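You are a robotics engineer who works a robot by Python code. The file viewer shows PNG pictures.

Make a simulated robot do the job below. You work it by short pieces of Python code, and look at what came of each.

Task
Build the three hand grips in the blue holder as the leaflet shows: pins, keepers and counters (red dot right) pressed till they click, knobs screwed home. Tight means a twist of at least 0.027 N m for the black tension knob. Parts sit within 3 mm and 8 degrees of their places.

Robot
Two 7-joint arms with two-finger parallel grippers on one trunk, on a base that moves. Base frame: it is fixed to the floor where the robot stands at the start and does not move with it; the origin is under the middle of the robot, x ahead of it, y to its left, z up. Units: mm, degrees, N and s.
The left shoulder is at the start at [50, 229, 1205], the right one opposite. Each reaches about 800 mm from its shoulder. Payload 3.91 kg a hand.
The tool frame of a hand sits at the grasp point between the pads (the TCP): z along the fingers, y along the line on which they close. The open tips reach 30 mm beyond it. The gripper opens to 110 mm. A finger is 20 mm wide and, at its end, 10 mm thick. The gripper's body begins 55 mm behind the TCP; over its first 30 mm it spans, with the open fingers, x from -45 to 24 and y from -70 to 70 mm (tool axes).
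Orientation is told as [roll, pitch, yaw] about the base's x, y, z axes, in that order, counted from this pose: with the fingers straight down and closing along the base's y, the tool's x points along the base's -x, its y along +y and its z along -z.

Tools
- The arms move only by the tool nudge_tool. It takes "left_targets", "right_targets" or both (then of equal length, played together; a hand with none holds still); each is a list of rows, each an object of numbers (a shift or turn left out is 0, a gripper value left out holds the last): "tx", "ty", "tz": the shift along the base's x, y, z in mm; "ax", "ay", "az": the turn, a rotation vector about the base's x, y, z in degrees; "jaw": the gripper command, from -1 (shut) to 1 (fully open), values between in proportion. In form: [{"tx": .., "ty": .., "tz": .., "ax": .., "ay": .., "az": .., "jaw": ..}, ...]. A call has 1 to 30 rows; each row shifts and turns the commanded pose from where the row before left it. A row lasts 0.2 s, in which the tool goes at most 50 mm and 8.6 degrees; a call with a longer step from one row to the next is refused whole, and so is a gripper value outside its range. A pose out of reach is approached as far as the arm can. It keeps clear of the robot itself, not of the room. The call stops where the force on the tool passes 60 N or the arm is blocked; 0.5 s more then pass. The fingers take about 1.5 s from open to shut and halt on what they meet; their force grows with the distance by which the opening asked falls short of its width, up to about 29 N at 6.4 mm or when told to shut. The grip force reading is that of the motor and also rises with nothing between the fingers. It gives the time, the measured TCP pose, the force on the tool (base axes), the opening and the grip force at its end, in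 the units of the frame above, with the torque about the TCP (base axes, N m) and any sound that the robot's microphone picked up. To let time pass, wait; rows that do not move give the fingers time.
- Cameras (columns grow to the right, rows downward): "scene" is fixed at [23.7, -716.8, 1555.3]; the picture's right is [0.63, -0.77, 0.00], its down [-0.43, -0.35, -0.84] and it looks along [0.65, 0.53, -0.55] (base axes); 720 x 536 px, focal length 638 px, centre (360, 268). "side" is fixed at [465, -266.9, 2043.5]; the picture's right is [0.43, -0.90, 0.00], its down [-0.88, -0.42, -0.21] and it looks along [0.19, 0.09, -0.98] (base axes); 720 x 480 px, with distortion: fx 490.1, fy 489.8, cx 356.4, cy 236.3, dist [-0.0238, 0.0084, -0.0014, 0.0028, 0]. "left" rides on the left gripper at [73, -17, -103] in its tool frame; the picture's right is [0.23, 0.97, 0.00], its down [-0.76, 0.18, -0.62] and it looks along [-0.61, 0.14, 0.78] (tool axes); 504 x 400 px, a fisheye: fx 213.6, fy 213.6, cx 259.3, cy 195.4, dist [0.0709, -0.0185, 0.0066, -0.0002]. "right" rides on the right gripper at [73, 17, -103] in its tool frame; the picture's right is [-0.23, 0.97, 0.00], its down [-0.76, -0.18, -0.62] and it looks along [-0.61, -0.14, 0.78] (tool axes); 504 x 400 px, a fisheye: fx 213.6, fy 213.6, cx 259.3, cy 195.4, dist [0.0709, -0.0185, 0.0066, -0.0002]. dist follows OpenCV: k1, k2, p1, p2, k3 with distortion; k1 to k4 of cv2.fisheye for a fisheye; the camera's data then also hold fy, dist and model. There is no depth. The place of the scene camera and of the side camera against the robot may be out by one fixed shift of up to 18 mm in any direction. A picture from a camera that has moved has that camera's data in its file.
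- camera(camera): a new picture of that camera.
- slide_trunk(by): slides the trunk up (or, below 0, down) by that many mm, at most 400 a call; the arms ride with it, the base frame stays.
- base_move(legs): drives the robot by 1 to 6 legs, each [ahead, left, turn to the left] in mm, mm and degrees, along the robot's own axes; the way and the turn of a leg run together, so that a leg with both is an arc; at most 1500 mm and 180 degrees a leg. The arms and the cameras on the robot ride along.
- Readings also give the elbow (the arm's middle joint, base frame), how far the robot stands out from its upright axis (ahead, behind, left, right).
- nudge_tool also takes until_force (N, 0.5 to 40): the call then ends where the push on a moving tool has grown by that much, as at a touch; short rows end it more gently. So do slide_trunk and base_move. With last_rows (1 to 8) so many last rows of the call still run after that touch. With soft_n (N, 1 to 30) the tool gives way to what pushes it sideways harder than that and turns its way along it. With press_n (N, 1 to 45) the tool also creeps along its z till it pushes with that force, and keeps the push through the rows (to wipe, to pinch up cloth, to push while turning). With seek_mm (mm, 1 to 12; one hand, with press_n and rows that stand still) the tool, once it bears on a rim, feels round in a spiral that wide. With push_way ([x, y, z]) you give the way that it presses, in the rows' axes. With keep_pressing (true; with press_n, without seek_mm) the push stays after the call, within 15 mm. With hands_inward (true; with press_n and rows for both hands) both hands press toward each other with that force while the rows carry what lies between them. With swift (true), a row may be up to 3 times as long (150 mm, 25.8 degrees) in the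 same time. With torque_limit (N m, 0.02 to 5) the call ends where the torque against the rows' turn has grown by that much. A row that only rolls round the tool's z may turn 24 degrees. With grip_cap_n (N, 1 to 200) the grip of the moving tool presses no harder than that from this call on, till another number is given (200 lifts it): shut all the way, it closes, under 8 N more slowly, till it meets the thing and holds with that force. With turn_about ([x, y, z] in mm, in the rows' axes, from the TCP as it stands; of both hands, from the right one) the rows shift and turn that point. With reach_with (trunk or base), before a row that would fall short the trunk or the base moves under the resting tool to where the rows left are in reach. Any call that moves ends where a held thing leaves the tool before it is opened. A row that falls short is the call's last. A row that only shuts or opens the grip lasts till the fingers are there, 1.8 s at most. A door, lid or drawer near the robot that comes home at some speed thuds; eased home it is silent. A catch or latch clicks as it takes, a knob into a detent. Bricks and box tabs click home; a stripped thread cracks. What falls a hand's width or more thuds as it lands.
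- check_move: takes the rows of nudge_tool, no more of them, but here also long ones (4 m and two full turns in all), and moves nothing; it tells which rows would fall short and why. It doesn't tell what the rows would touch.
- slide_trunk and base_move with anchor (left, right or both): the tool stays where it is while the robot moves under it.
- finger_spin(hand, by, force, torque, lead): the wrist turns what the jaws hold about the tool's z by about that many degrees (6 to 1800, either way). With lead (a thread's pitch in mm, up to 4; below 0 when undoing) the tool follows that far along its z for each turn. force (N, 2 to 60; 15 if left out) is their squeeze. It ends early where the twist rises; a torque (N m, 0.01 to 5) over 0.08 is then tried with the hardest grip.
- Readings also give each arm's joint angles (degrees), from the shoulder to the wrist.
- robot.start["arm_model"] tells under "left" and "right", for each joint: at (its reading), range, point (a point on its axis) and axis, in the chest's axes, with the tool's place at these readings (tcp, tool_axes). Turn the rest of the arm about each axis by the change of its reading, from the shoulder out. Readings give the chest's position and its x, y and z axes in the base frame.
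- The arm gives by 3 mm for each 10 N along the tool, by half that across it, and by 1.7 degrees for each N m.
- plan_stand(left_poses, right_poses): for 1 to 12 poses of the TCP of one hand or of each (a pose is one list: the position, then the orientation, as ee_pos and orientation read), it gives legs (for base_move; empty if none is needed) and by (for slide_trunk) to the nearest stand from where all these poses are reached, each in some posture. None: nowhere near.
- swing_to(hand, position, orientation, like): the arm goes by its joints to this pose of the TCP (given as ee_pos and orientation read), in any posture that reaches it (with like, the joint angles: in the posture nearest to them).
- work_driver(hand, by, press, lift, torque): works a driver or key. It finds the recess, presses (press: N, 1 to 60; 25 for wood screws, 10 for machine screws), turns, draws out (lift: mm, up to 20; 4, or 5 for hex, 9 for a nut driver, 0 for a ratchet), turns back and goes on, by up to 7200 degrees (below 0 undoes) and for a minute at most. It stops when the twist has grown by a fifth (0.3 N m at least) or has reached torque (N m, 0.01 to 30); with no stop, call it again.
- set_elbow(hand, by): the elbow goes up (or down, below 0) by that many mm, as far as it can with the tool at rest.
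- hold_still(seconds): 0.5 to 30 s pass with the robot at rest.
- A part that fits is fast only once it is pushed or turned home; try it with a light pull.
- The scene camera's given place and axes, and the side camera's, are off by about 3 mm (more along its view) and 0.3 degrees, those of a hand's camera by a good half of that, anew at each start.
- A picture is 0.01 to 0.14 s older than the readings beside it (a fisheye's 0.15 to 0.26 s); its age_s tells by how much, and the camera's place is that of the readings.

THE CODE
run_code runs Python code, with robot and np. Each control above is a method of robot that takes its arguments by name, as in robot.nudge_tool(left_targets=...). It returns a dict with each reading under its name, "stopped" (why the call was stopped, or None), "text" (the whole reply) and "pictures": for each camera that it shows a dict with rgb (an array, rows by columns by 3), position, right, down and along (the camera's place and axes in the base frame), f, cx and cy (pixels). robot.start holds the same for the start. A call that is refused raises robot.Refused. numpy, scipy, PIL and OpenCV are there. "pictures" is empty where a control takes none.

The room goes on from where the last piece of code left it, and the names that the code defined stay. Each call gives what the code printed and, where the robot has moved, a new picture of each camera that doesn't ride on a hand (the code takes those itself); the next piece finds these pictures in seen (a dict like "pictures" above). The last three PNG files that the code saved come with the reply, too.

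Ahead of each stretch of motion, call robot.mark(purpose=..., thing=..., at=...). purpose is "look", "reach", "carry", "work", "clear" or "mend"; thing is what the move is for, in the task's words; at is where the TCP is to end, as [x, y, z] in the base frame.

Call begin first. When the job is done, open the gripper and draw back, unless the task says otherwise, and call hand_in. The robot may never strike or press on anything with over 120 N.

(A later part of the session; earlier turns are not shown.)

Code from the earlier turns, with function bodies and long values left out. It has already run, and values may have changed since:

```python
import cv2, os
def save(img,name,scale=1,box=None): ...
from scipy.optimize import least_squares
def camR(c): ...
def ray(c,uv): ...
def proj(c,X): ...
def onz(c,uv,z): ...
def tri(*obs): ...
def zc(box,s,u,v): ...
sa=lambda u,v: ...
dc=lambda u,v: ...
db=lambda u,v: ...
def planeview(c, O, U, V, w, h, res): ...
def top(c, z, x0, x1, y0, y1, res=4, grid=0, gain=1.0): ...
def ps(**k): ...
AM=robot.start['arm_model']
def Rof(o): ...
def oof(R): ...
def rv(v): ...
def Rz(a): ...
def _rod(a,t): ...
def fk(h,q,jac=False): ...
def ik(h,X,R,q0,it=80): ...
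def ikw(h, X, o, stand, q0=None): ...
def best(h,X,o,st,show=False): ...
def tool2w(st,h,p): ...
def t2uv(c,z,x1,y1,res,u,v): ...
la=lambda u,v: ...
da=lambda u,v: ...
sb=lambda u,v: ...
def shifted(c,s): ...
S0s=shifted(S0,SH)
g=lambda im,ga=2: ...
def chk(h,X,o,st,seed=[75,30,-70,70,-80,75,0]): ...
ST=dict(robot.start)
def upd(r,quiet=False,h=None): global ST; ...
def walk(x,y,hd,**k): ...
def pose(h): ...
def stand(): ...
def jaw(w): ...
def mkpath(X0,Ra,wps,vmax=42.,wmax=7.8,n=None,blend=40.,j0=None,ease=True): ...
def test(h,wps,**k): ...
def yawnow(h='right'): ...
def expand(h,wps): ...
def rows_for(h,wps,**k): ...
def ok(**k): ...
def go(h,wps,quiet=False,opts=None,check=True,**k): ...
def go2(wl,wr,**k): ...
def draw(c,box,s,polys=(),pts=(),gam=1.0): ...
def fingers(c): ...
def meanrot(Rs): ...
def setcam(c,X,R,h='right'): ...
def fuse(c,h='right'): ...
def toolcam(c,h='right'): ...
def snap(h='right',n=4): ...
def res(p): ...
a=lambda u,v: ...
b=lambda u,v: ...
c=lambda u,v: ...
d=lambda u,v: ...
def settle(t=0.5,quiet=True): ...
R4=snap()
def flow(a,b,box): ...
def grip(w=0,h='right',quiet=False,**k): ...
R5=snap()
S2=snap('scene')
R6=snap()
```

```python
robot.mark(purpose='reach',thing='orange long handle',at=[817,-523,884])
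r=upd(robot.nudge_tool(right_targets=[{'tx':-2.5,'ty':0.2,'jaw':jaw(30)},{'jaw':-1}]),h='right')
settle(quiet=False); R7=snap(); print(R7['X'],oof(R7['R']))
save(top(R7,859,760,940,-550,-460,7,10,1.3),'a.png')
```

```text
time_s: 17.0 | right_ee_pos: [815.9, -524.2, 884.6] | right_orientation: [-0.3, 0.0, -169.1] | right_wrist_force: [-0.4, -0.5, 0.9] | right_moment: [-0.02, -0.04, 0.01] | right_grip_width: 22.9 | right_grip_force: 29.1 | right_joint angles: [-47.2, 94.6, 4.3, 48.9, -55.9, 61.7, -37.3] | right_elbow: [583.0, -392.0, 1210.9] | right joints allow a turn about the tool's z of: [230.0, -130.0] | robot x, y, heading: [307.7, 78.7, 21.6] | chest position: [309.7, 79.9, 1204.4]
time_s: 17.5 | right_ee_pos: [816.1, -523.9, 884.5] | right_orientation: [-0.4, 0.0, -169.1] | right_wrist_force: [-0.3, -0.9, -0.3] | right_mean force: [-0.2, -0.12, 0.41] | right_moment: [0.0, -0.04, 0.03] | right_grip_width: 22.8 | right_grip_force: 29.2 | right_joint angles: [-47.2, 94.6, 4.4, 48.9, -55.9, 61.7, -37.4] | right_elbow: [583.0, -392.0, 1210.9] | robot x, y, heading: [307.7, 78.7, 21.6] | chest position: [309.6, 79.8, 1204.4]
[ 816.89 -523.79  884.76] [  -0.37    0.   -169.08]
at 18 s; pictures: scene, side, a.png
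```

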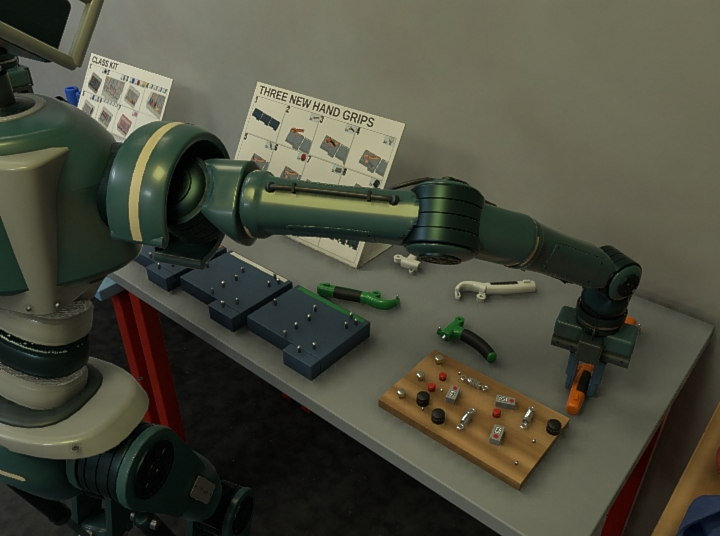

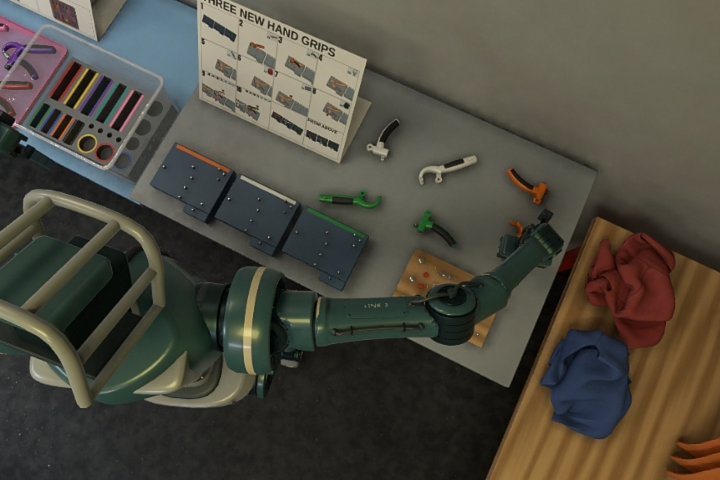

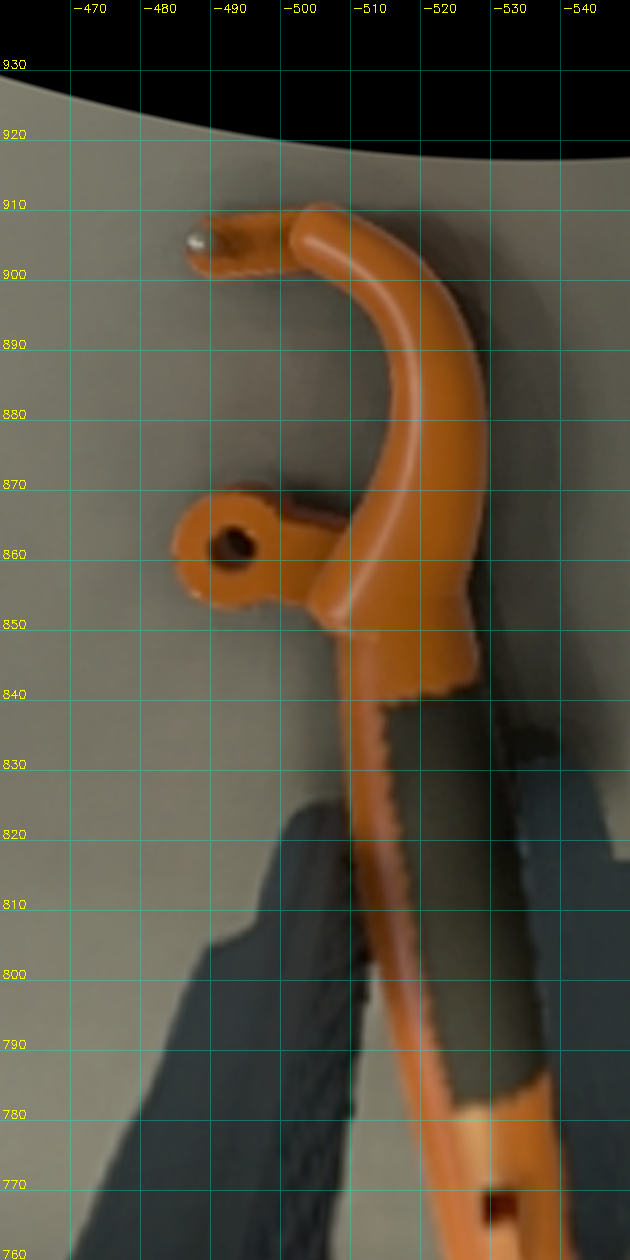

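```python
robot.mark(purpose='carry',thing='orange long handle',at=[674,266,945])
r=go('right',[([812,-520,965],[0,0,-165]),([720,-200,1000],[0,0,-125]),([674,240,975],[0,0,-71]),([673.7,266.4,948],[0,0,-67.7])],vmax=38)
settle(); R8=snap(); print(R8['X'],oof(R8['R']))
save(R8['rgb'][::-1,::-1],'a.png',2.5)
save(top(R8,891,570,730,190,390,6,10,1.3),'b.png')
```

```text
Traceback (most recent call last):
  File "code28", line 3, in <module>
    r=go('right',[([812,-520,965],[0,0,-165]),([720,-200,1000],[0,0,-125]),([674,240,975],[0,0,-71]),([673.7,266.4,948],[0,0,-67.7])],vmax=38)
  File "code17", line 26, in go
    ok(**{h+'_targets':rows if len(rows)<=30 else rows_for(h,wps,**dict(k,n=30))})
    ~~^^^^^^^^^^^^^^^^^^^^^^^^^^^^^^^^^^^^^^^^^^^^^^^^^^^^^^^^^^^^^^^^^^^^^^^^^^^^
  File "code17", line 22, in ok
    if 'every row is in reach' not in t: raise RuntimeError(t)
                                         ^^^^^^^^^^^^^^^^^^^^^
RuntimeError: right hand would fall short: row 20, 21, 22, 23, 24, 25 (row 20: joint 1, 2 at its end (1 is at the shoulder); short by 12.0 mm and 1.0 degrees; another posture of the arm reaches the last pose; with reach_with the robot looks for a place from which the rows are in reach)
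at 18 s; pictures: scene, side
```

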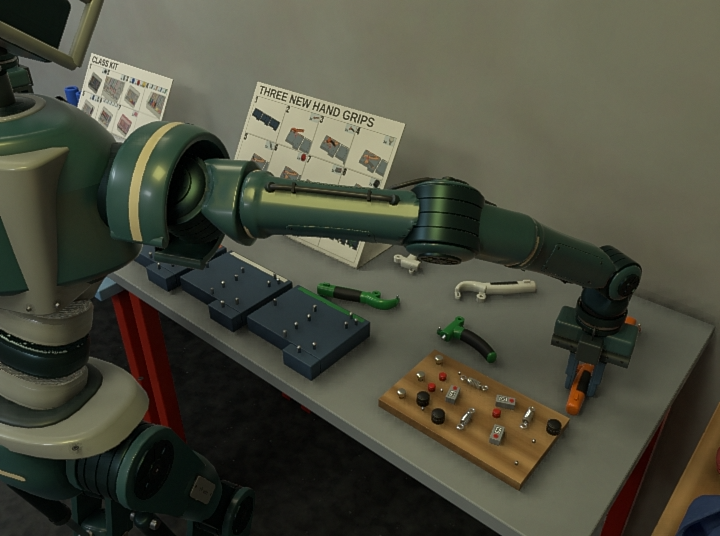

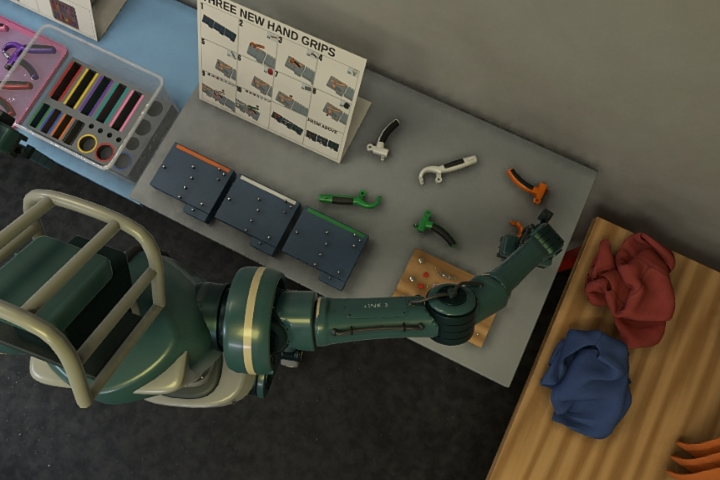

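```python
def fkw(h,q,st=None):
    st=st or stand(); Rb=Rz(st[2]); c=np.array([st[0],st[1],st[3]])
    x,R,J,pt=fk(h,q,True); return Rb@x+c,Rb@R,Rb@pt[3]+c
def simswing(qa,qb,n=8,st=None):
    for t in np.linspace(0,1,n+1):
        x,R,el=fkw('right',np.array(qa)*(1-t)+np.array(qb)*t,st); print(np.round(x),np.round(oof(R)),np.round(el))
qa=np.array([-35,87,15,53,-86,86,-33.])
qa=ikw('right',[812,-520,1000],[0,0,-165],stand(),qa)[0]; print(qa)
for X,o in [([674,266,990],[0,0,-68]),([740,-150,1010],[0,0,-120]),([780,-300,1010],[0,0,-140])]:
    qb=chk('right',X,o,stand(),[70,40,-80,80,-90,85,0]); simswing(qa,qb)
```

```text
[ -32.69   77.35   49.72   59.23 -107.67   98.28  -33.91]
[674 266 990] [0, 0, -68] [  95.43    8.15 -100.45   93.45  -85.13   80.06   -6.02] 0.0 31.2 [ 736.32  -23.8  1230.14]
[ 812. -520. 1000.] [   0.    0. -165.] [ 536. -406. 1153.]
[ 817. -450.  916.] [ -10.    1. -163.] [ 536. -392. 1101.]
[ 841. -330.  856.] [ -20.    4. -157.] [ 557. -360. 1053.]
[ 865. -177.  839.] [ -28.    9. -147.] [ 595. -313. 1021.]
[867. -16. 867.] [ -32.   16. -134.] [ 643. -254. 1015.]
[834. 125. 921.] [ -30.   21. -117.] [ 690. -190. 1036.]
[771. 222. 970.] [-21.  22. -97.] [ 726. -127. 1084.]
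[706. 268. 993.] [-10.  14. -79.] [ 743.  -71. 1152.]
[674. 266. 990.] [  0.   0. -68.] [ 736.  -24. 1230.]
[ 740 -150 1010] [0, 0, -120] [ 66.46  90.87 -67.59 128.39 -90.42  88.9   -0.81] 0.0 15.6 [ 569.26 -397.37 1205.92]
[ 812. -520. 1000.] [   0.    0. -165.] [ 536. -406. 1153.]
[ 851. -457. 1007.] [   1.    2. -157.] [ 552. -400. 1154.]
[ 875. -394. 1016.] [   3.    3. -150.] [ 565. -396. 1159.]
[ 883. -334. 1025.] [   4.    3. -143.] [ 575. -392. 1167.]
[ 876. -281. 1030.] [   5.    3. -137.] [ 581. -390. 1177.]
[ 856. -236. 1030.] [   5.    3. -131.] [ 583. -390. 1187.]
[ 825. -201. 1026.] [   5.    2. -127.] [ 581. -391. 1195.]
[ 786. -172. 1019.] [   3.    1. -123.] [ 576. -394. 1202.]
[ 740. -150. 1010.] [   0.    0. -120.] [ 569. -397. 1206.]
[ 780 -300 1010] [0, 0, -140] [ 49.21 106.45 -59.3  109.   -82.63  78.22 -13.61] 0.0 35.0 [ 507.7  -413.08 1258.73]
[ 812. -520. 1000.] [   0.    0. -165.] [ 536. -406. 1153.]
[ 854. -469. 1014.] [   3.    2. -157.] [ 555. -401. 1164.]
[ 880. -422. 1029.] [   5.    3. -150.] [ 567. -397. 1180.]
[ 891. -382. 1041.] [   7.    3. -145.] [ 573. -396. 1197.]
[ 888. -351. 1048.] [   8.    2. -141.] [ 572. -396. 1216.]
[ 874. -331. 1047.] [   8.    1. -138.] [ 564. -398. 1233.]
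[ 851. -318. 1041.] [   7.    1. -137.] [ 550. -402. 1247.]
[ 819. -310. 1028.] [   4.    0. -138.] [ 531. -407. 1256.]
[ 780. -300. 1010.] [  -0.   -0. -140.] [ 508. -413. 1259.]
at 18 s; pictures: none, as the robot has not moved
```

```python
robot.mark(purpose='carry',thing='orange long handle',at=[674,266,948])
r=go('right',[([815,-523,905],[0,0,-169]),([805,-500,1010],[0,0,-163])],vmax=25)
qa=ST['right_joint angles']
for X,o in [([750,-20,1010],[0,0,-105]),([730,60,1020],[0,0,-95])]:
    qb=chk('right',X,o,stand(),[70,40,-80,80,-90,85,0]); simswing(qa,qb)
```

```text
time_s: 19.3 | right_ee_pos: [804.3, -499.6, 1010.0] | right_orientation: [0.0, 0.0, -163.1] | right_wrist_force: [0.0, -0.5, -0.2] | right_moment: [-0.04, 0.03, -0.01] | right_grip_width: 22.8 | right_grip_force: 29.1 | right_joint angles: [-4.7, 117.0, -47.2, 67.7, -38.3, 61.2, -43.1] | right_elbow: [566.4, -370.5, 1329.8] | right joints allow a turn about the tool's z of: [260.0, -140.0] | robot x, y, heading: [307.7, 78.7, 21.6] | chest position: [309.7, 79.8, 1204.2]
[ 750  -20 1010] [0, 0, -105] [ 91.1   64.81 -92.13 123.59 -90.23  88.8    5.37] 0.0 20.4 [ 680.17 -312.34 1206.39]
[ 805. -498. 1009.] [  -0.   -0. -163.] [ 567. -369. 1330.]
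[ 774. -449.  957.] [ -10.   -3. -163.] [ 550. -390. 1298.]
[ 759. -382.  919.] [ -19.   -5. -159.] [ 544. -402. 1263.]
[ 753. -306.  899.] [ -25.   -5. -152.] [ 551. -404. 1228.]
[ 753. -230.  898.] [ -28.   -4. -143.] [ 568. -398. 1199.]
[ 753. -161.  912.] [ -27.   -3. -133.] [ 594. -384. 1180.]
[ 753. -102.  938.] [ -22.   -1. -123.] [ 624. -363. 1174.]
[752. -55. 972.] [ -12.    0. -113.] [ 654. -339. 1183.]
[ 750.  -20. 1010.] [   0.    0. -105.] [ 680. -312. 1206.]
[ 730   60 1020] [0, 0, -95] [ 97.64  48.91 -97.68 120.35 -86.62  85.83   7.58] 0.0 23.6 [ 723.59 -239.85 1230.68]
[ 805. -498. 1009.] [  -0.   -0. -163.] [ 567. -369. 1330.]
[ 774. -442.  944.] [ -12.   -2. -164.] [ 551. -393. 1288.]
[ 763. -360.  897.] [ -22.   -4. -160.] [ 551. -403. 1242.]
[ 761. -265.  876.] [ -30.   -4. -152.] [ 566. -399. 1200.]
[ 762. -171.  881.] [ -34.   -2. -141.] [ 595. -382. 1169.]
[759. -87. 905.] [ -32.    1. -129.] [ 632. -354. 1155.]
[751. -20. 941.] [ -25.    3. -117.] [ 670. -319. 1161.]
[740.  29. 980.] [ -14.    3. -105.] [ 703. -280. 1187.]
[ 730.   60. 1020.] [  0.   0. -95.] [ 724. -240. 1231.]
at 19 s; pictures: scene, side
```

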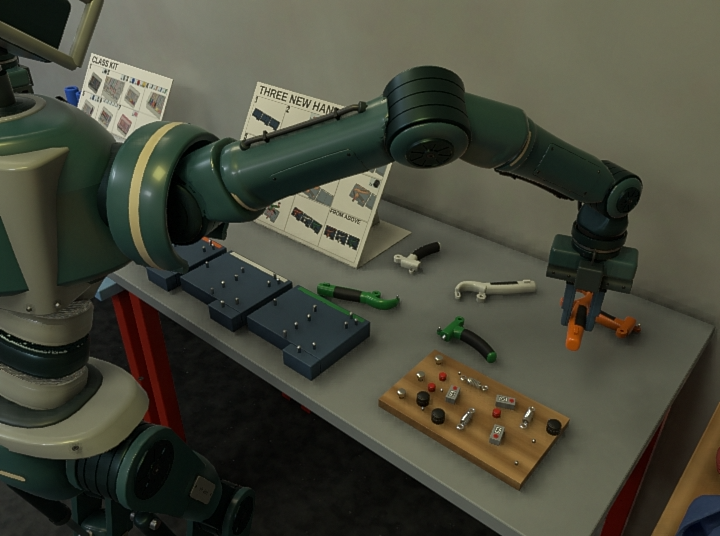

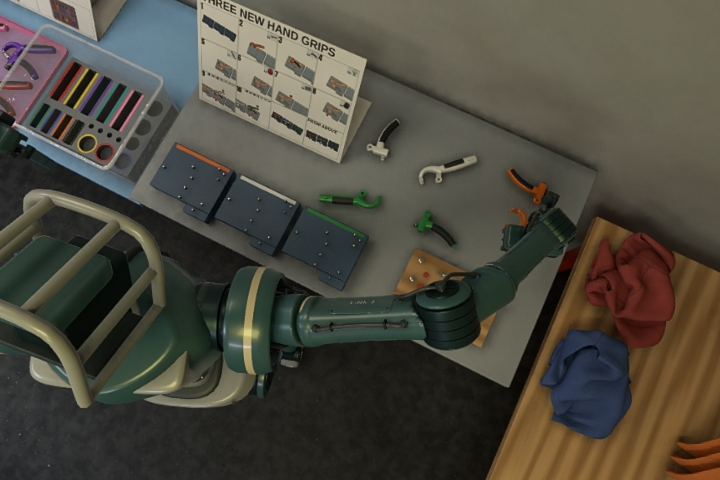

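```python
test('right',[([760,-200,1010],[0,0,-125]),([674,240,985],[0,0,-71]),([673.7,266.4,948],[0,0,-67.7])])
def swivels(X,o,st,q0,n=14,step=8):
    # family of postures for one pose
    R=Rof(o) if np.ndim(o)==1 else o; Rb=Rz(st[2]); c=np.array([st[0],st[1],st[3]]); Xc=Rb.T@(np.array(X,float)-c); Rc=Rb.T@R
    q0=ikw('right',X,o,st,q0)[0]; out=[q0]; m=AM['right']
    for sg in (1,-1):
        q=q0.copy(); prev=None
        for i in range(n):
            J=fk('right',q,True)[2]; nv=np.linalg.svd(np.diag([1,1,1,200,200,200.])@J)[2][-1]
            nv=nv*sg if prev is None else nv*np.sign(nv@prev); prev=nv
            q,e,mg,_=ik('right',Xc,Rc,q+nv*step,it=8)
            if e>1 or mg<3: break
            out.append(q)
    return out
res_=[]
for X,o in [([750,-20,1040],[0,0,-105]),([800,-60,1040],[0,0,-110]),([780,40,1060],[0,0,-100]),([800,-140,1040],[0,0,-120])]:
    for qb in swivels(X,o,stand(),[70,40,-80,80,-90,85,0]):
        P_=np.array([fkw('right',np.array(qa)*(1-t)+qb*t)[0] for t in np.linspace(0,1,9)])
        res_.append((P_[:,2].min(),P_[:,0].max(),X,qb))
for t in res_[::3]: print(round(t[0]),round(t[1]),t[2],np.round(t[3]))
```

```text
20 rows: every row is in reach
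909 805 [750, -20, 1040] [ 97.  65. -93. 123. -85.  91.   5.]
914 805 [750, -20, 1040] [ 83.  64. -76. 123. -89.  98.   6.]
915 805 [750, -20, 1040] [ 68.  61. -59. 123. -93. 105.   5.]
906 805 [750, -20, 1040] [102.  64. -99. 123. -84.  89.   5.]
897 805 [750, -20, 1040] [ 117.   62. -116.  123.  -81.   82.    4.]
885 805 [750, -20, 1040] [ 131.   58. -133.  123.  -76.   74.    2.]
916 805 [800, -60, 1040] [ 95.  69. -91. 114. -87.  92.  -3.]
922 805 [800, -60, 1040] [ 80.  68. -74. 114. -90.  98.  -3.]
924 805 [800, -60, 1040] [ 66.  65. -56. 114. -94. 105.  -3.]
913 805 [800, -60, 1040] [100.  69. -97. 114. -86.  91.  -3.]
904 805 [800, -60, 1040] [ 115.   67. -115.  114.  -82.   85.   -4.]
890 805 [800, -60, 1040] [ 129.   63. -132.  114.  -77.   78.   -5.]
891 805 [780, 40, 1060] [104.  51. -98. 112. -81.  89.   1.]
897 805 [780, 40, 1060] [ 90.  51. -81. 112. -87.  98.   2.]
899 805 [780, 40, 1060] [ 77.  49. -65. 112. -93. 107.   2.]
886 805 [780, 40, 1060] [ 113.   50. -109.  112.  -77.   83.    0.]
875 805 [780, 40, 1060] [ 125.   46. -125.  112.  -70.   74.   -3.]
862 805 [780, 40, 1060] [ 136.   39. -140.  112.  -62.   64.   -7.]
948 805 [800, -140, 1040] [ 74.  81. -68. 115. -89.  97.  -5.]
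950 805 [800, -140, 1040] [ 59.  80. -50. 115. -91. 100.  -5.]
949 805 [800, -140, 1040] [ 44.  76. -33. 115. -94. 105.  -5.]
942 805 [800, -140, 1040] [ 90.  82. -86. 115. -88.  94.  -5.]
934 805 [800, -140, 1040] [ 107.   82. -103.  115.  -86.   92.   -5.]
924 805 [800, -140, 1040] [ 123.   81. -121.  115.  -85.   89.   -5.]
912 805 [800, -140, 1040] [ 138.   78. -138.  115.  -82.   85.   -6.]
at 19 s; pictures: scene, side
```

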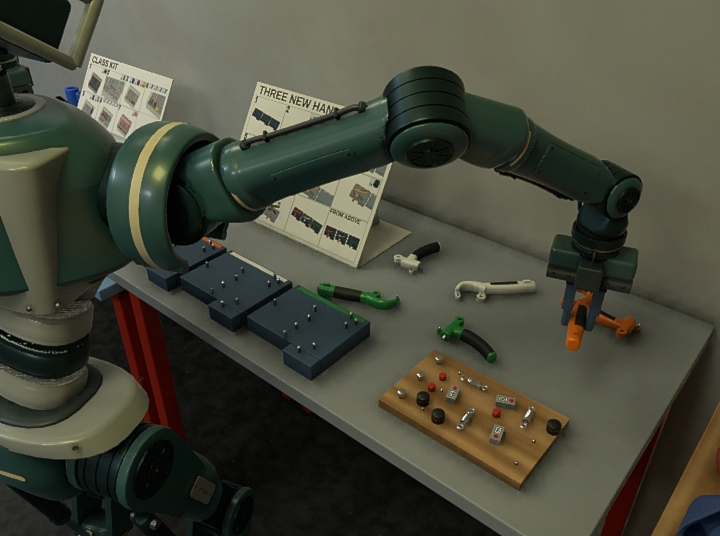

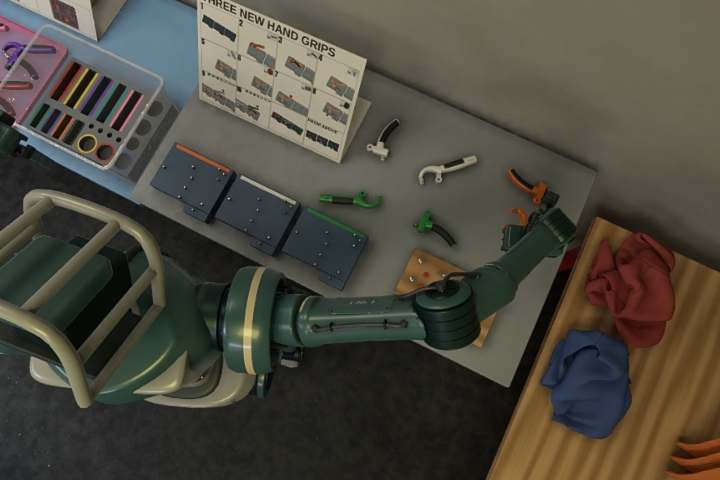

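```python
r=go('right',[([760,-200,1010],[0,0,-125]),([678,230,1000],[0,0,-71]),([673.7,266.4,955],[0,0,-67.7])])
settle(); R8=snap(); print(R8['X'],oof(R8['R']))
save(R8['rgb'][::-1,::-1],'a.png',2.5)
save(top(R8,891,570,730,190,390,6,10,1.3),'b.png')
```

```text
time_s: 26.3 | right_ee_pos: [678.5, 264.0, 956.1] | right_orientation: [0.3, 0.2, -67.3] | right_wrist_force: [-0.2, 0.2, -1.0] | right_moment: [-0.02, -0.01, -0.03] | right_grip_width: 22.8 | right_grip_force: 29.0 | right_joint angles: [79.4, 9.1, -88.3, 92.5, -100.6, 90.3, -8.0] | right_elbow: [730.2, -32.7, 1147.9] | right joints allow a turn about the tool's z of: [190.0, -160.0] | robot x, y, heading: [307.7, 78.7, 21.6] | chest position: [309.6, 79.5, 1203.3]
[677.25 263.8  956.26] [  0.06   0.05 -67.35]
at 27 s; pictures: scene, side, a.png, b.png
```

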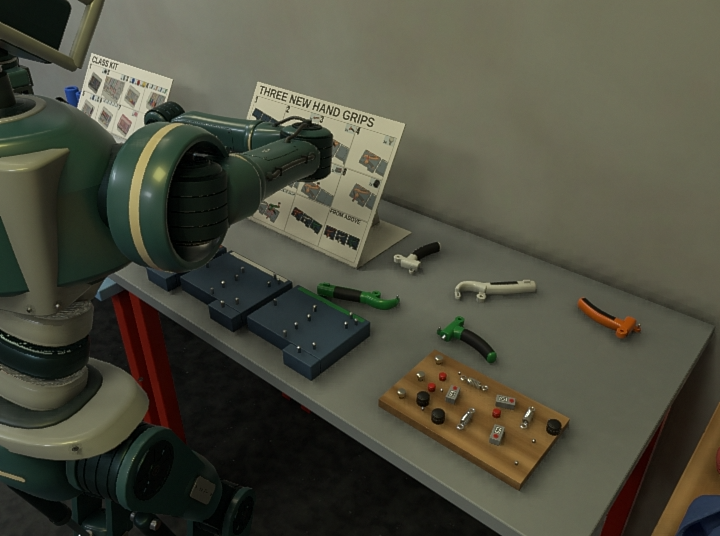

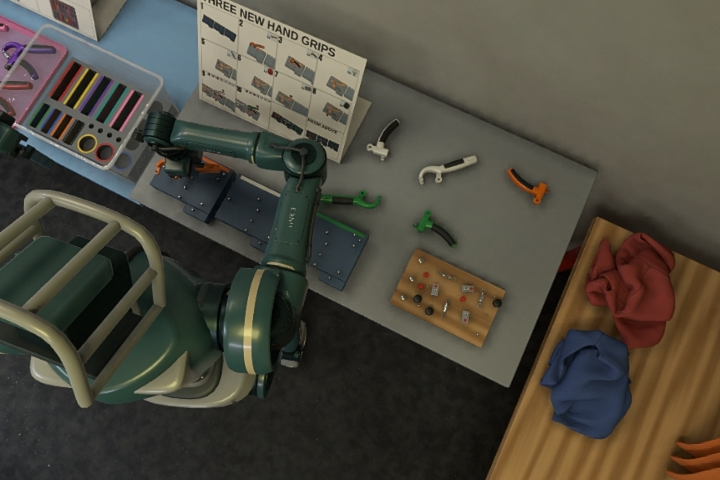

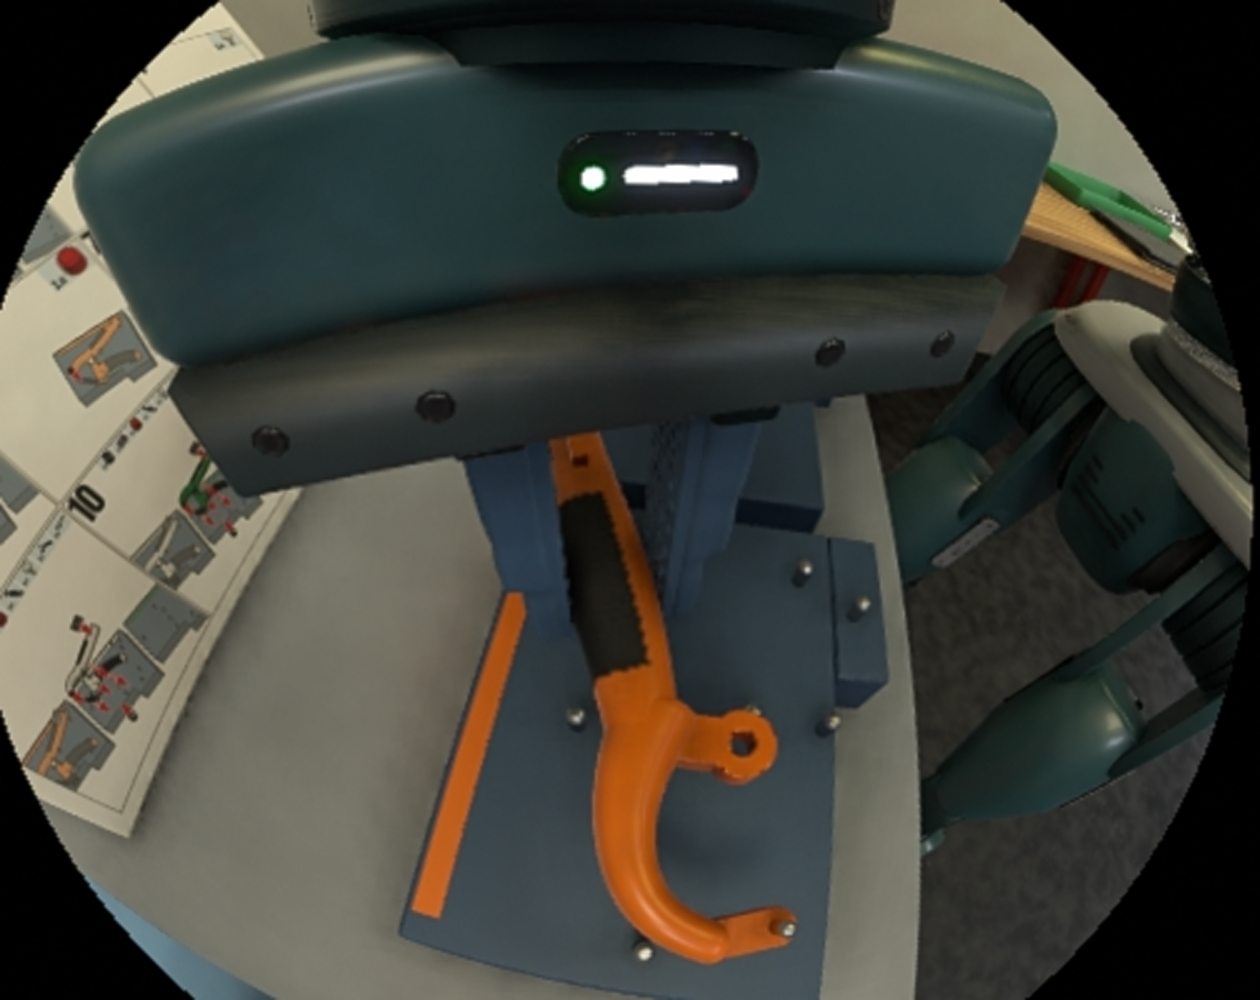

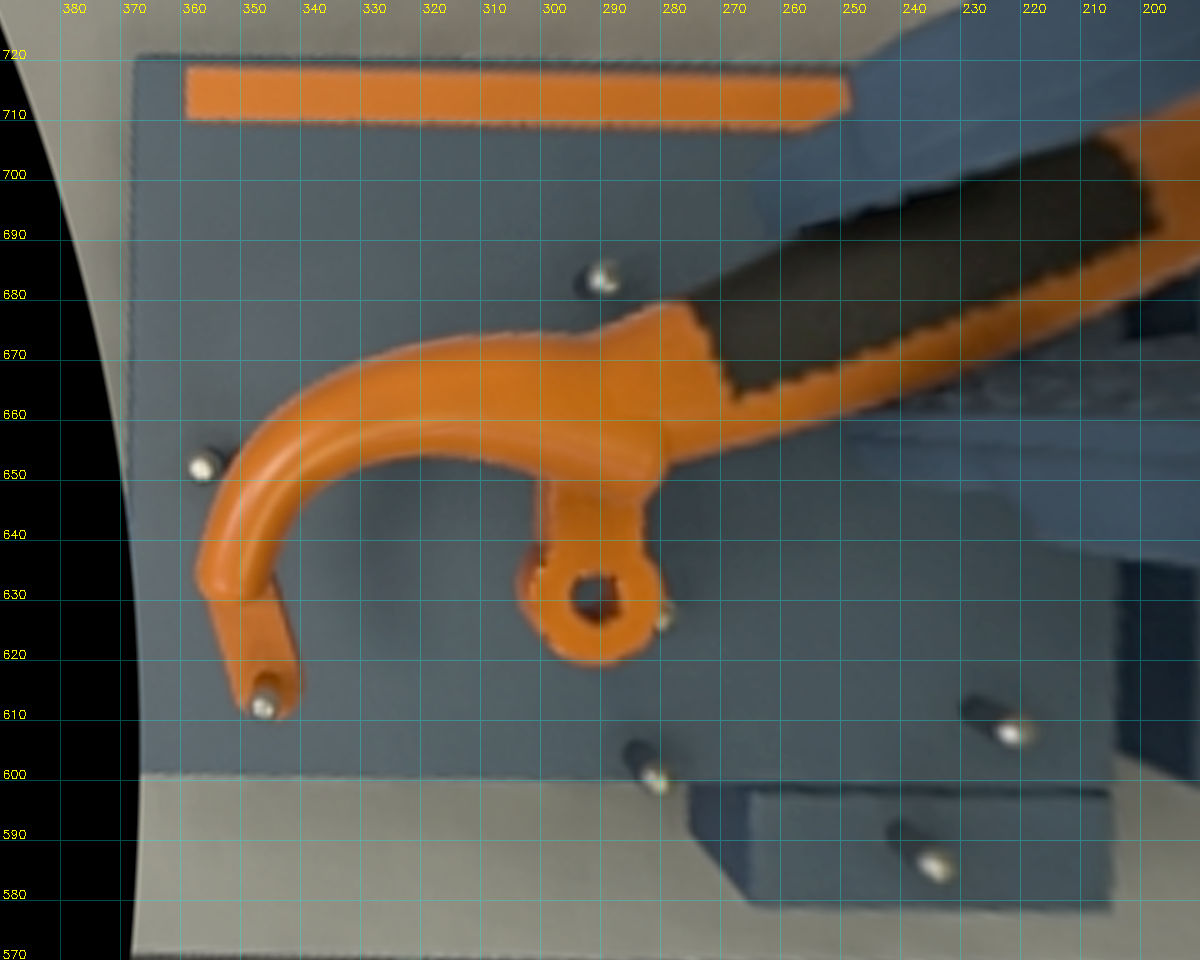

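```python
PG=np.array([[646,-23.7],[677.1,-90.3],[651.1,-101.4],[676.9,-163.1],[702.3,-153.1],[694.3,-170.9],[621.7,-99.7],[594.6,-99.4],[602.9,-158.6],[581.1,-146.0]])
PGb=np.array([[655.1,-16.3],[688.0,-82.6],[662.3,-94.0],[687.4,-155.4],[713.1,-145.4],[705.4,-162.9],[631.7,-92.0],[604.6,-92.3],[613.4,-151.1],[591.7,-138.9]])
def fit2(A,B,scale=False):
    A=np.asarray(A,float);B=np.asarray(B,float); a=A-A.mean(0); b=B-B.mean(0)
    th=np.arctan2((a[:,0]*b[:,1]-a[:,1]*b[:,0]).sum(),(a*b).sum()); R=Rz(np.degrees(th))[:2,:2]
    s=((a@R.T)*b).sum()/(a*a).sum()
    t=B.mean(0)-R@A.mean(0)
    return (lambda p:np.asarray(p,float)@R.T+t),np.degrees(th),s,(A@R.T+t-B)
f,th,s,e=fit2(PGb,PG); print(th,s,e.T); PG=(PG+f(PGb))/2
obsO={0:(652.2,356.3),1:(683.8,289.5),6:(627,280),7:(600.3,280.5),8:(608,221.2),9:(585.7,234.2)}
f,th,s,e=fit2(PG[list(obsO)],list(obsO.values())); print(th,s,e.T)
PO=f(PG); print(PO.T)
def circles(im,x1,y1,res,pts,rad,col=(0,255,0)):
    for p in pts:
        cv2.circle(im,(int(round((y1-p[1])*res*16)),int(round((x1-p[0])*res*16))),int(rad*res*16),col,1,cv2.LINE_AA,4)
    return im
# the handle as it lay (R4) and as held, both carried to the present hand pose
def rebase(c,Xa,Ra,Xb,Rb):
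    T=Rb@Ra.T; d=dict(c); d['position']=Xb+T@(c['position']-Xa)
    for k in('right','down','along'): d[k]=T@c[k]
    return d
zh=R8['X'][2]-(884.76-859)
ia=circles(top(R8,zh,600,720,200,370,7,10,1.3),720,370,7,PO,2.75)
ib=circles(top(rebase(R7,R7['X'],R7['R'],R8['X'],R8['R']),zh,600,720,200,370,7,10,1.3),720,370,7,PO,2.75)
save(ia,'a.png');save(ib,'b.png')
```

```text
-0.4204031635102814 0.9984291280354406 [[-0.66  0.65  0.87 -0.28  0.09  0.26 -0.31 -0.32 -0.25 -0.06]
 [-0.13 -0.07 -0.18 -0.06 -0.25  0.1   0.34 -0.06  0.28  0.04]]
-0.4921141671271902 1.0066539503129326 [[-0.17 -0.59  0.25 -0.15 -0.02  0.68]
 [-0.42 -0.46  0.33  0.16  0.36  0.03]]
[[652.03 683.21 657.22 681.92 707.59 699.52 627.25 600.15 607.98 586.38]
 [355.88 289.04 278.11 216.25 225.94 208.39 280.33 280.66 221.56 234.23]]
at 27 s; pictures: a.png, b.png
```

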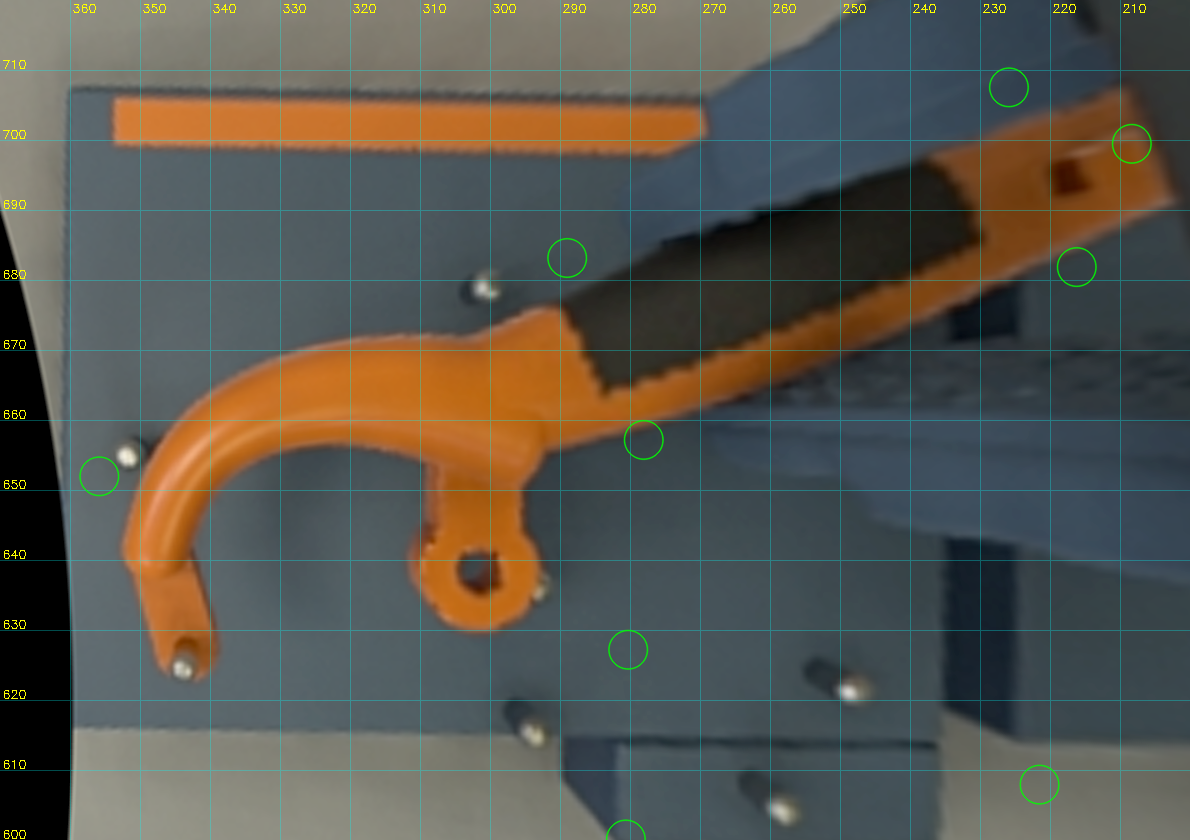

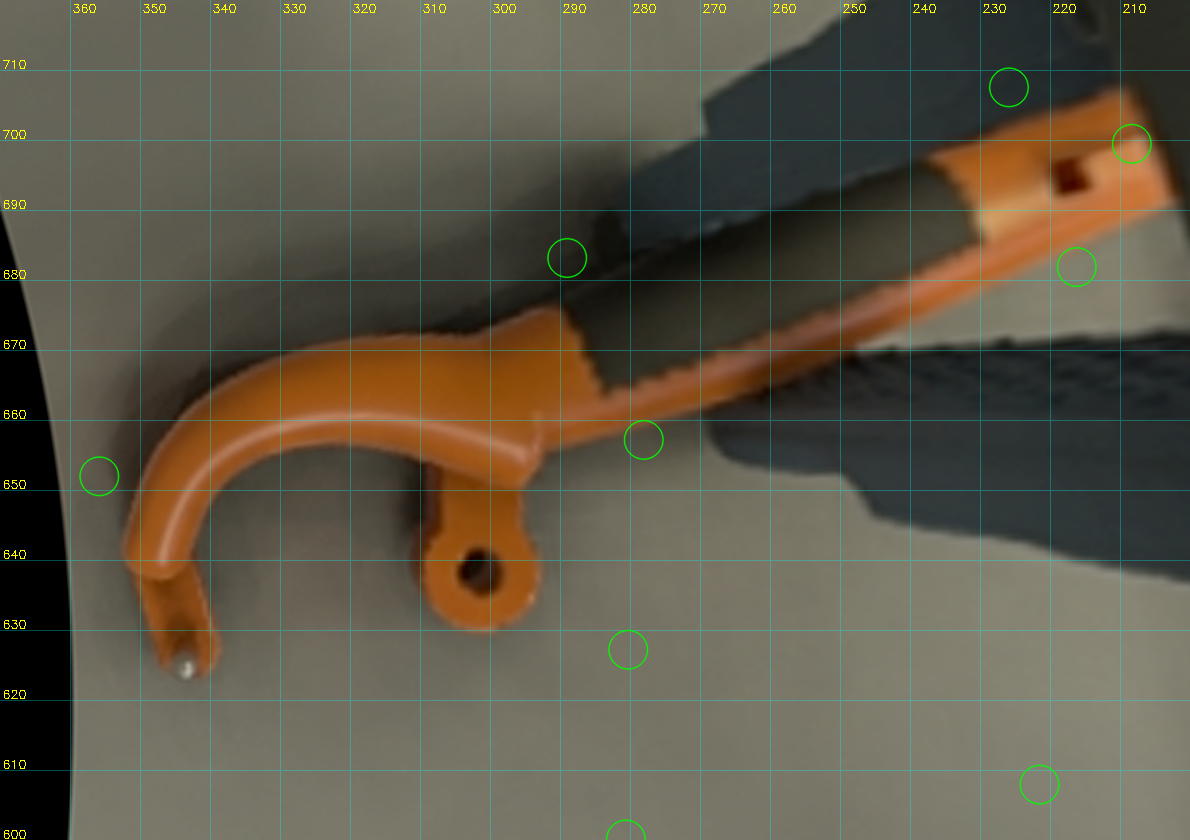

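```python
def px2xy(pts,x1,y1,res): return np.array([[x1-v/res,y1-u/res] for u,v in pts])
outL=px2xy([(200,95),(230,91),(265,102),(300,122),(350,170),(385,240),(399,330),(392,430),(386,480),(400,560),(420,630),(439,700),(455,770),(471,840),(486,910),(497,980),(508,1050),(518,1120)],940,-460,7)
inL=px2xy([(257,520),(260,560),(268,630),(279,700),(292,770),(307,840),(325,910),(344,980),(362,1050),(379,1120)],940,-460,7)
eyeL=np.array([878.0,-481.1]); postL=np.array([921.0,-477.3]); lugL=np.array([[797.1,-521.0],[784.7,-523.6]])
def pdist(p,poly):
    a=poly[:-1];d=poly[1:]-a; t=np.clip(((p-a)*d).sum(1)/(d*d).sum(1),0,1); return np.linalg.norm(a+d*t[:,None]-p,axis=1).min()
def placeL(p): return lambda q:(np.asarray(q)-eyeL)@Rz(p[2])[:2,:2].T+p[:2]
def resL(p):
    f=placeL(p); o=f(outL); i=f(inL)
    return np.array([pdist(PO[0],o),pdist(PO[1],o),pdist(PO[2],i),pdist(PO[3],i),pdist(PO[4],o)])-p[3]
s=least_squares(resL,[638.5,304,99.5,3.5]); print(s.x,s.fun)
f=placeL(s.x); print('post',f(postL),'lug',f(lugL),'end',f([775,-525]),np.linalg.norm(f([775,-525])-PO[5]))
im=top(R4,859,760,940,-550,-460,7,10,1.3)
fi=lambda q:(np.asarray(q)-s.x[:2])@Rz(s.x[2])[:2,:2]+eyeL
circles(im,940,-460,7,fi(PO),2.75); circles(im,940,-460,7,np.r_[outL,inL],0.3,(255,255,0)); save(im,'a.png')
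LFIT=s.x.copy()
```

```text
[639.44 303.86  99.05   3.64] [-0.02  0.06  0.04 -0.04 -0.05]
post [628.93 345.73] lug [[691.57 230.24]
 [696.08 218.4 ]] end [698.99 209.04] 0.8448011678845733
at 27 s; pictures: a.png
```

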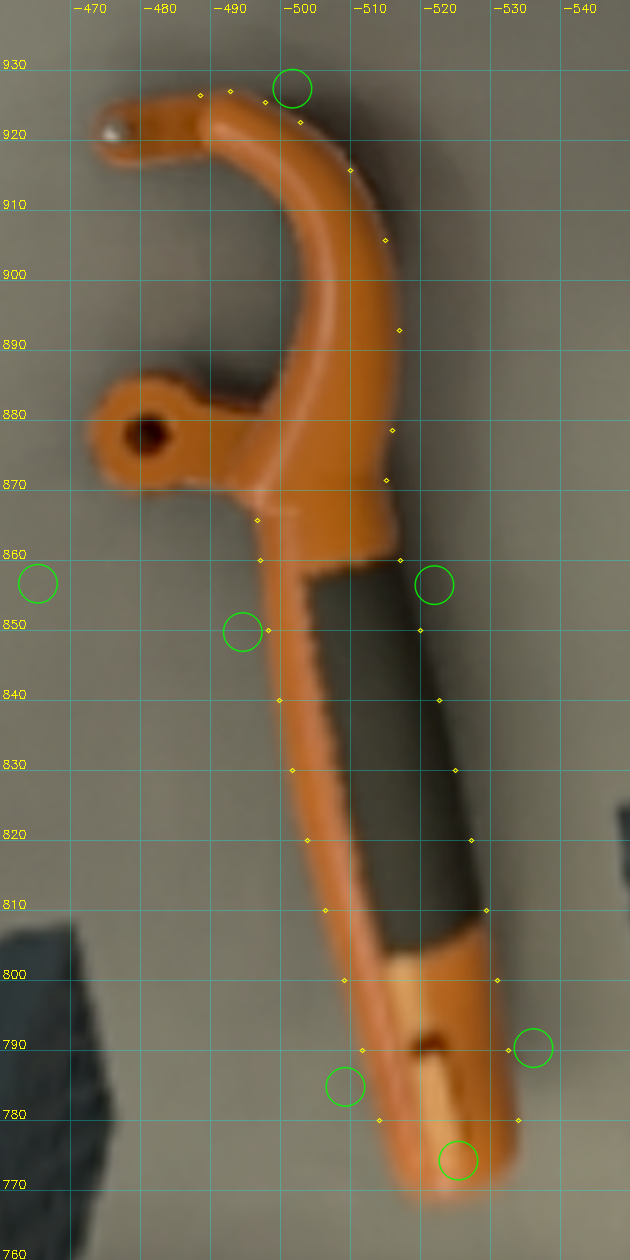

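```python
def rel(d,az=0,step=5.,opts=None,w=None,quiet=False,h='right',ax=0,ay=0,n=None):
    d=np.array(d,float); n=n or max(1,int(np.ceil(max(np.linalg.norm(d)/step,abs(az)/6))))
    rows=[dict(tx=d[0]/n,ty=d[1]/n,tz=d[2]/n,ax=ax/n,ay=ay/n,az=az/n) for i in range(n)]
    if w is not None: rows[0]['jaw']=jaw(w)
    r=upd(robot.nudge_tool(**{h+'_targets':rows},**(opts or {})),quiet=quiet,h=h)
    if r['stopped']: print('STOPPED',r['stopped'])
    return r
def look(n=4):
    settle(); c=snap(n=n); print('hand',c['X'],oof(c['R']),'F',ST.get('right_mean force')); return c
def blob(c,X,z=None,rad=4.,res=10,thr=0.5,dark=False):
    z=X[2] if z is None else z
    im=top(c,z,X[0]-rad,X[0]+rad,X[1]-rad,X[1]+rad,res).astype(float).mean(2)
    if dark: im=-im
    yy,xx=np.mgrid[:im.shape[0],:im.shape[1]]; m=np.hypot(yy/res-rad,xx/res-rad)<rad
    bg=np.median(im[m]); w=np.clip(im-(bg+thr*(im[m].max()-bg)),0,None)*m
    return np.array([X[0]+rad-(w*yy).sum()/w.sum()/res,X[1]+rad-(w*xx).sum()/w.sum()/res])
rel([0.55,1.9,-25],az=-0.85)
R9=look()
zh=R9['X'][2]-(884.76-859)
save(circles(top(R9,892,570,730,190,390,6,10,1.3),730,390,6,PO,2.75),'a.png')
save(circles(top(R9,zh,600,720,200,370,7,10,1.3),720,370,7,PO,2.75),'b.png')
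```

```text
time_s: 28.2 | right_ee_pos: [677.4, 267.6, 929.7] | right_orientation: [0.1, -0.1, -68.4] | right_wrist_force: [0.7, 0.6, -0.6] | right_moment: [-0.05, 0.01, 0.02] | right_grip_width: 22.8 | right_grip_force: 29.1 | right_joint angles: [77.2, 8.2, -90.2, 90.6, -102.8, 88.1, -7.4] | right_elbow: [729.9, -29.7, 1131.6] | right joints allow a turn about the tool's z of: [190.0, -160.0] | robot x, y, heading: [307.7, 78.7, 21.6] | chest position: [309.6, 79.6, 1203.3]
hand [676.94 267.36 930.38] [  0.1   -0.07 -68.41] F [0.26, 0.08, -0.48]
at 29 s; pictures: scene, side, a.png, b.png
```

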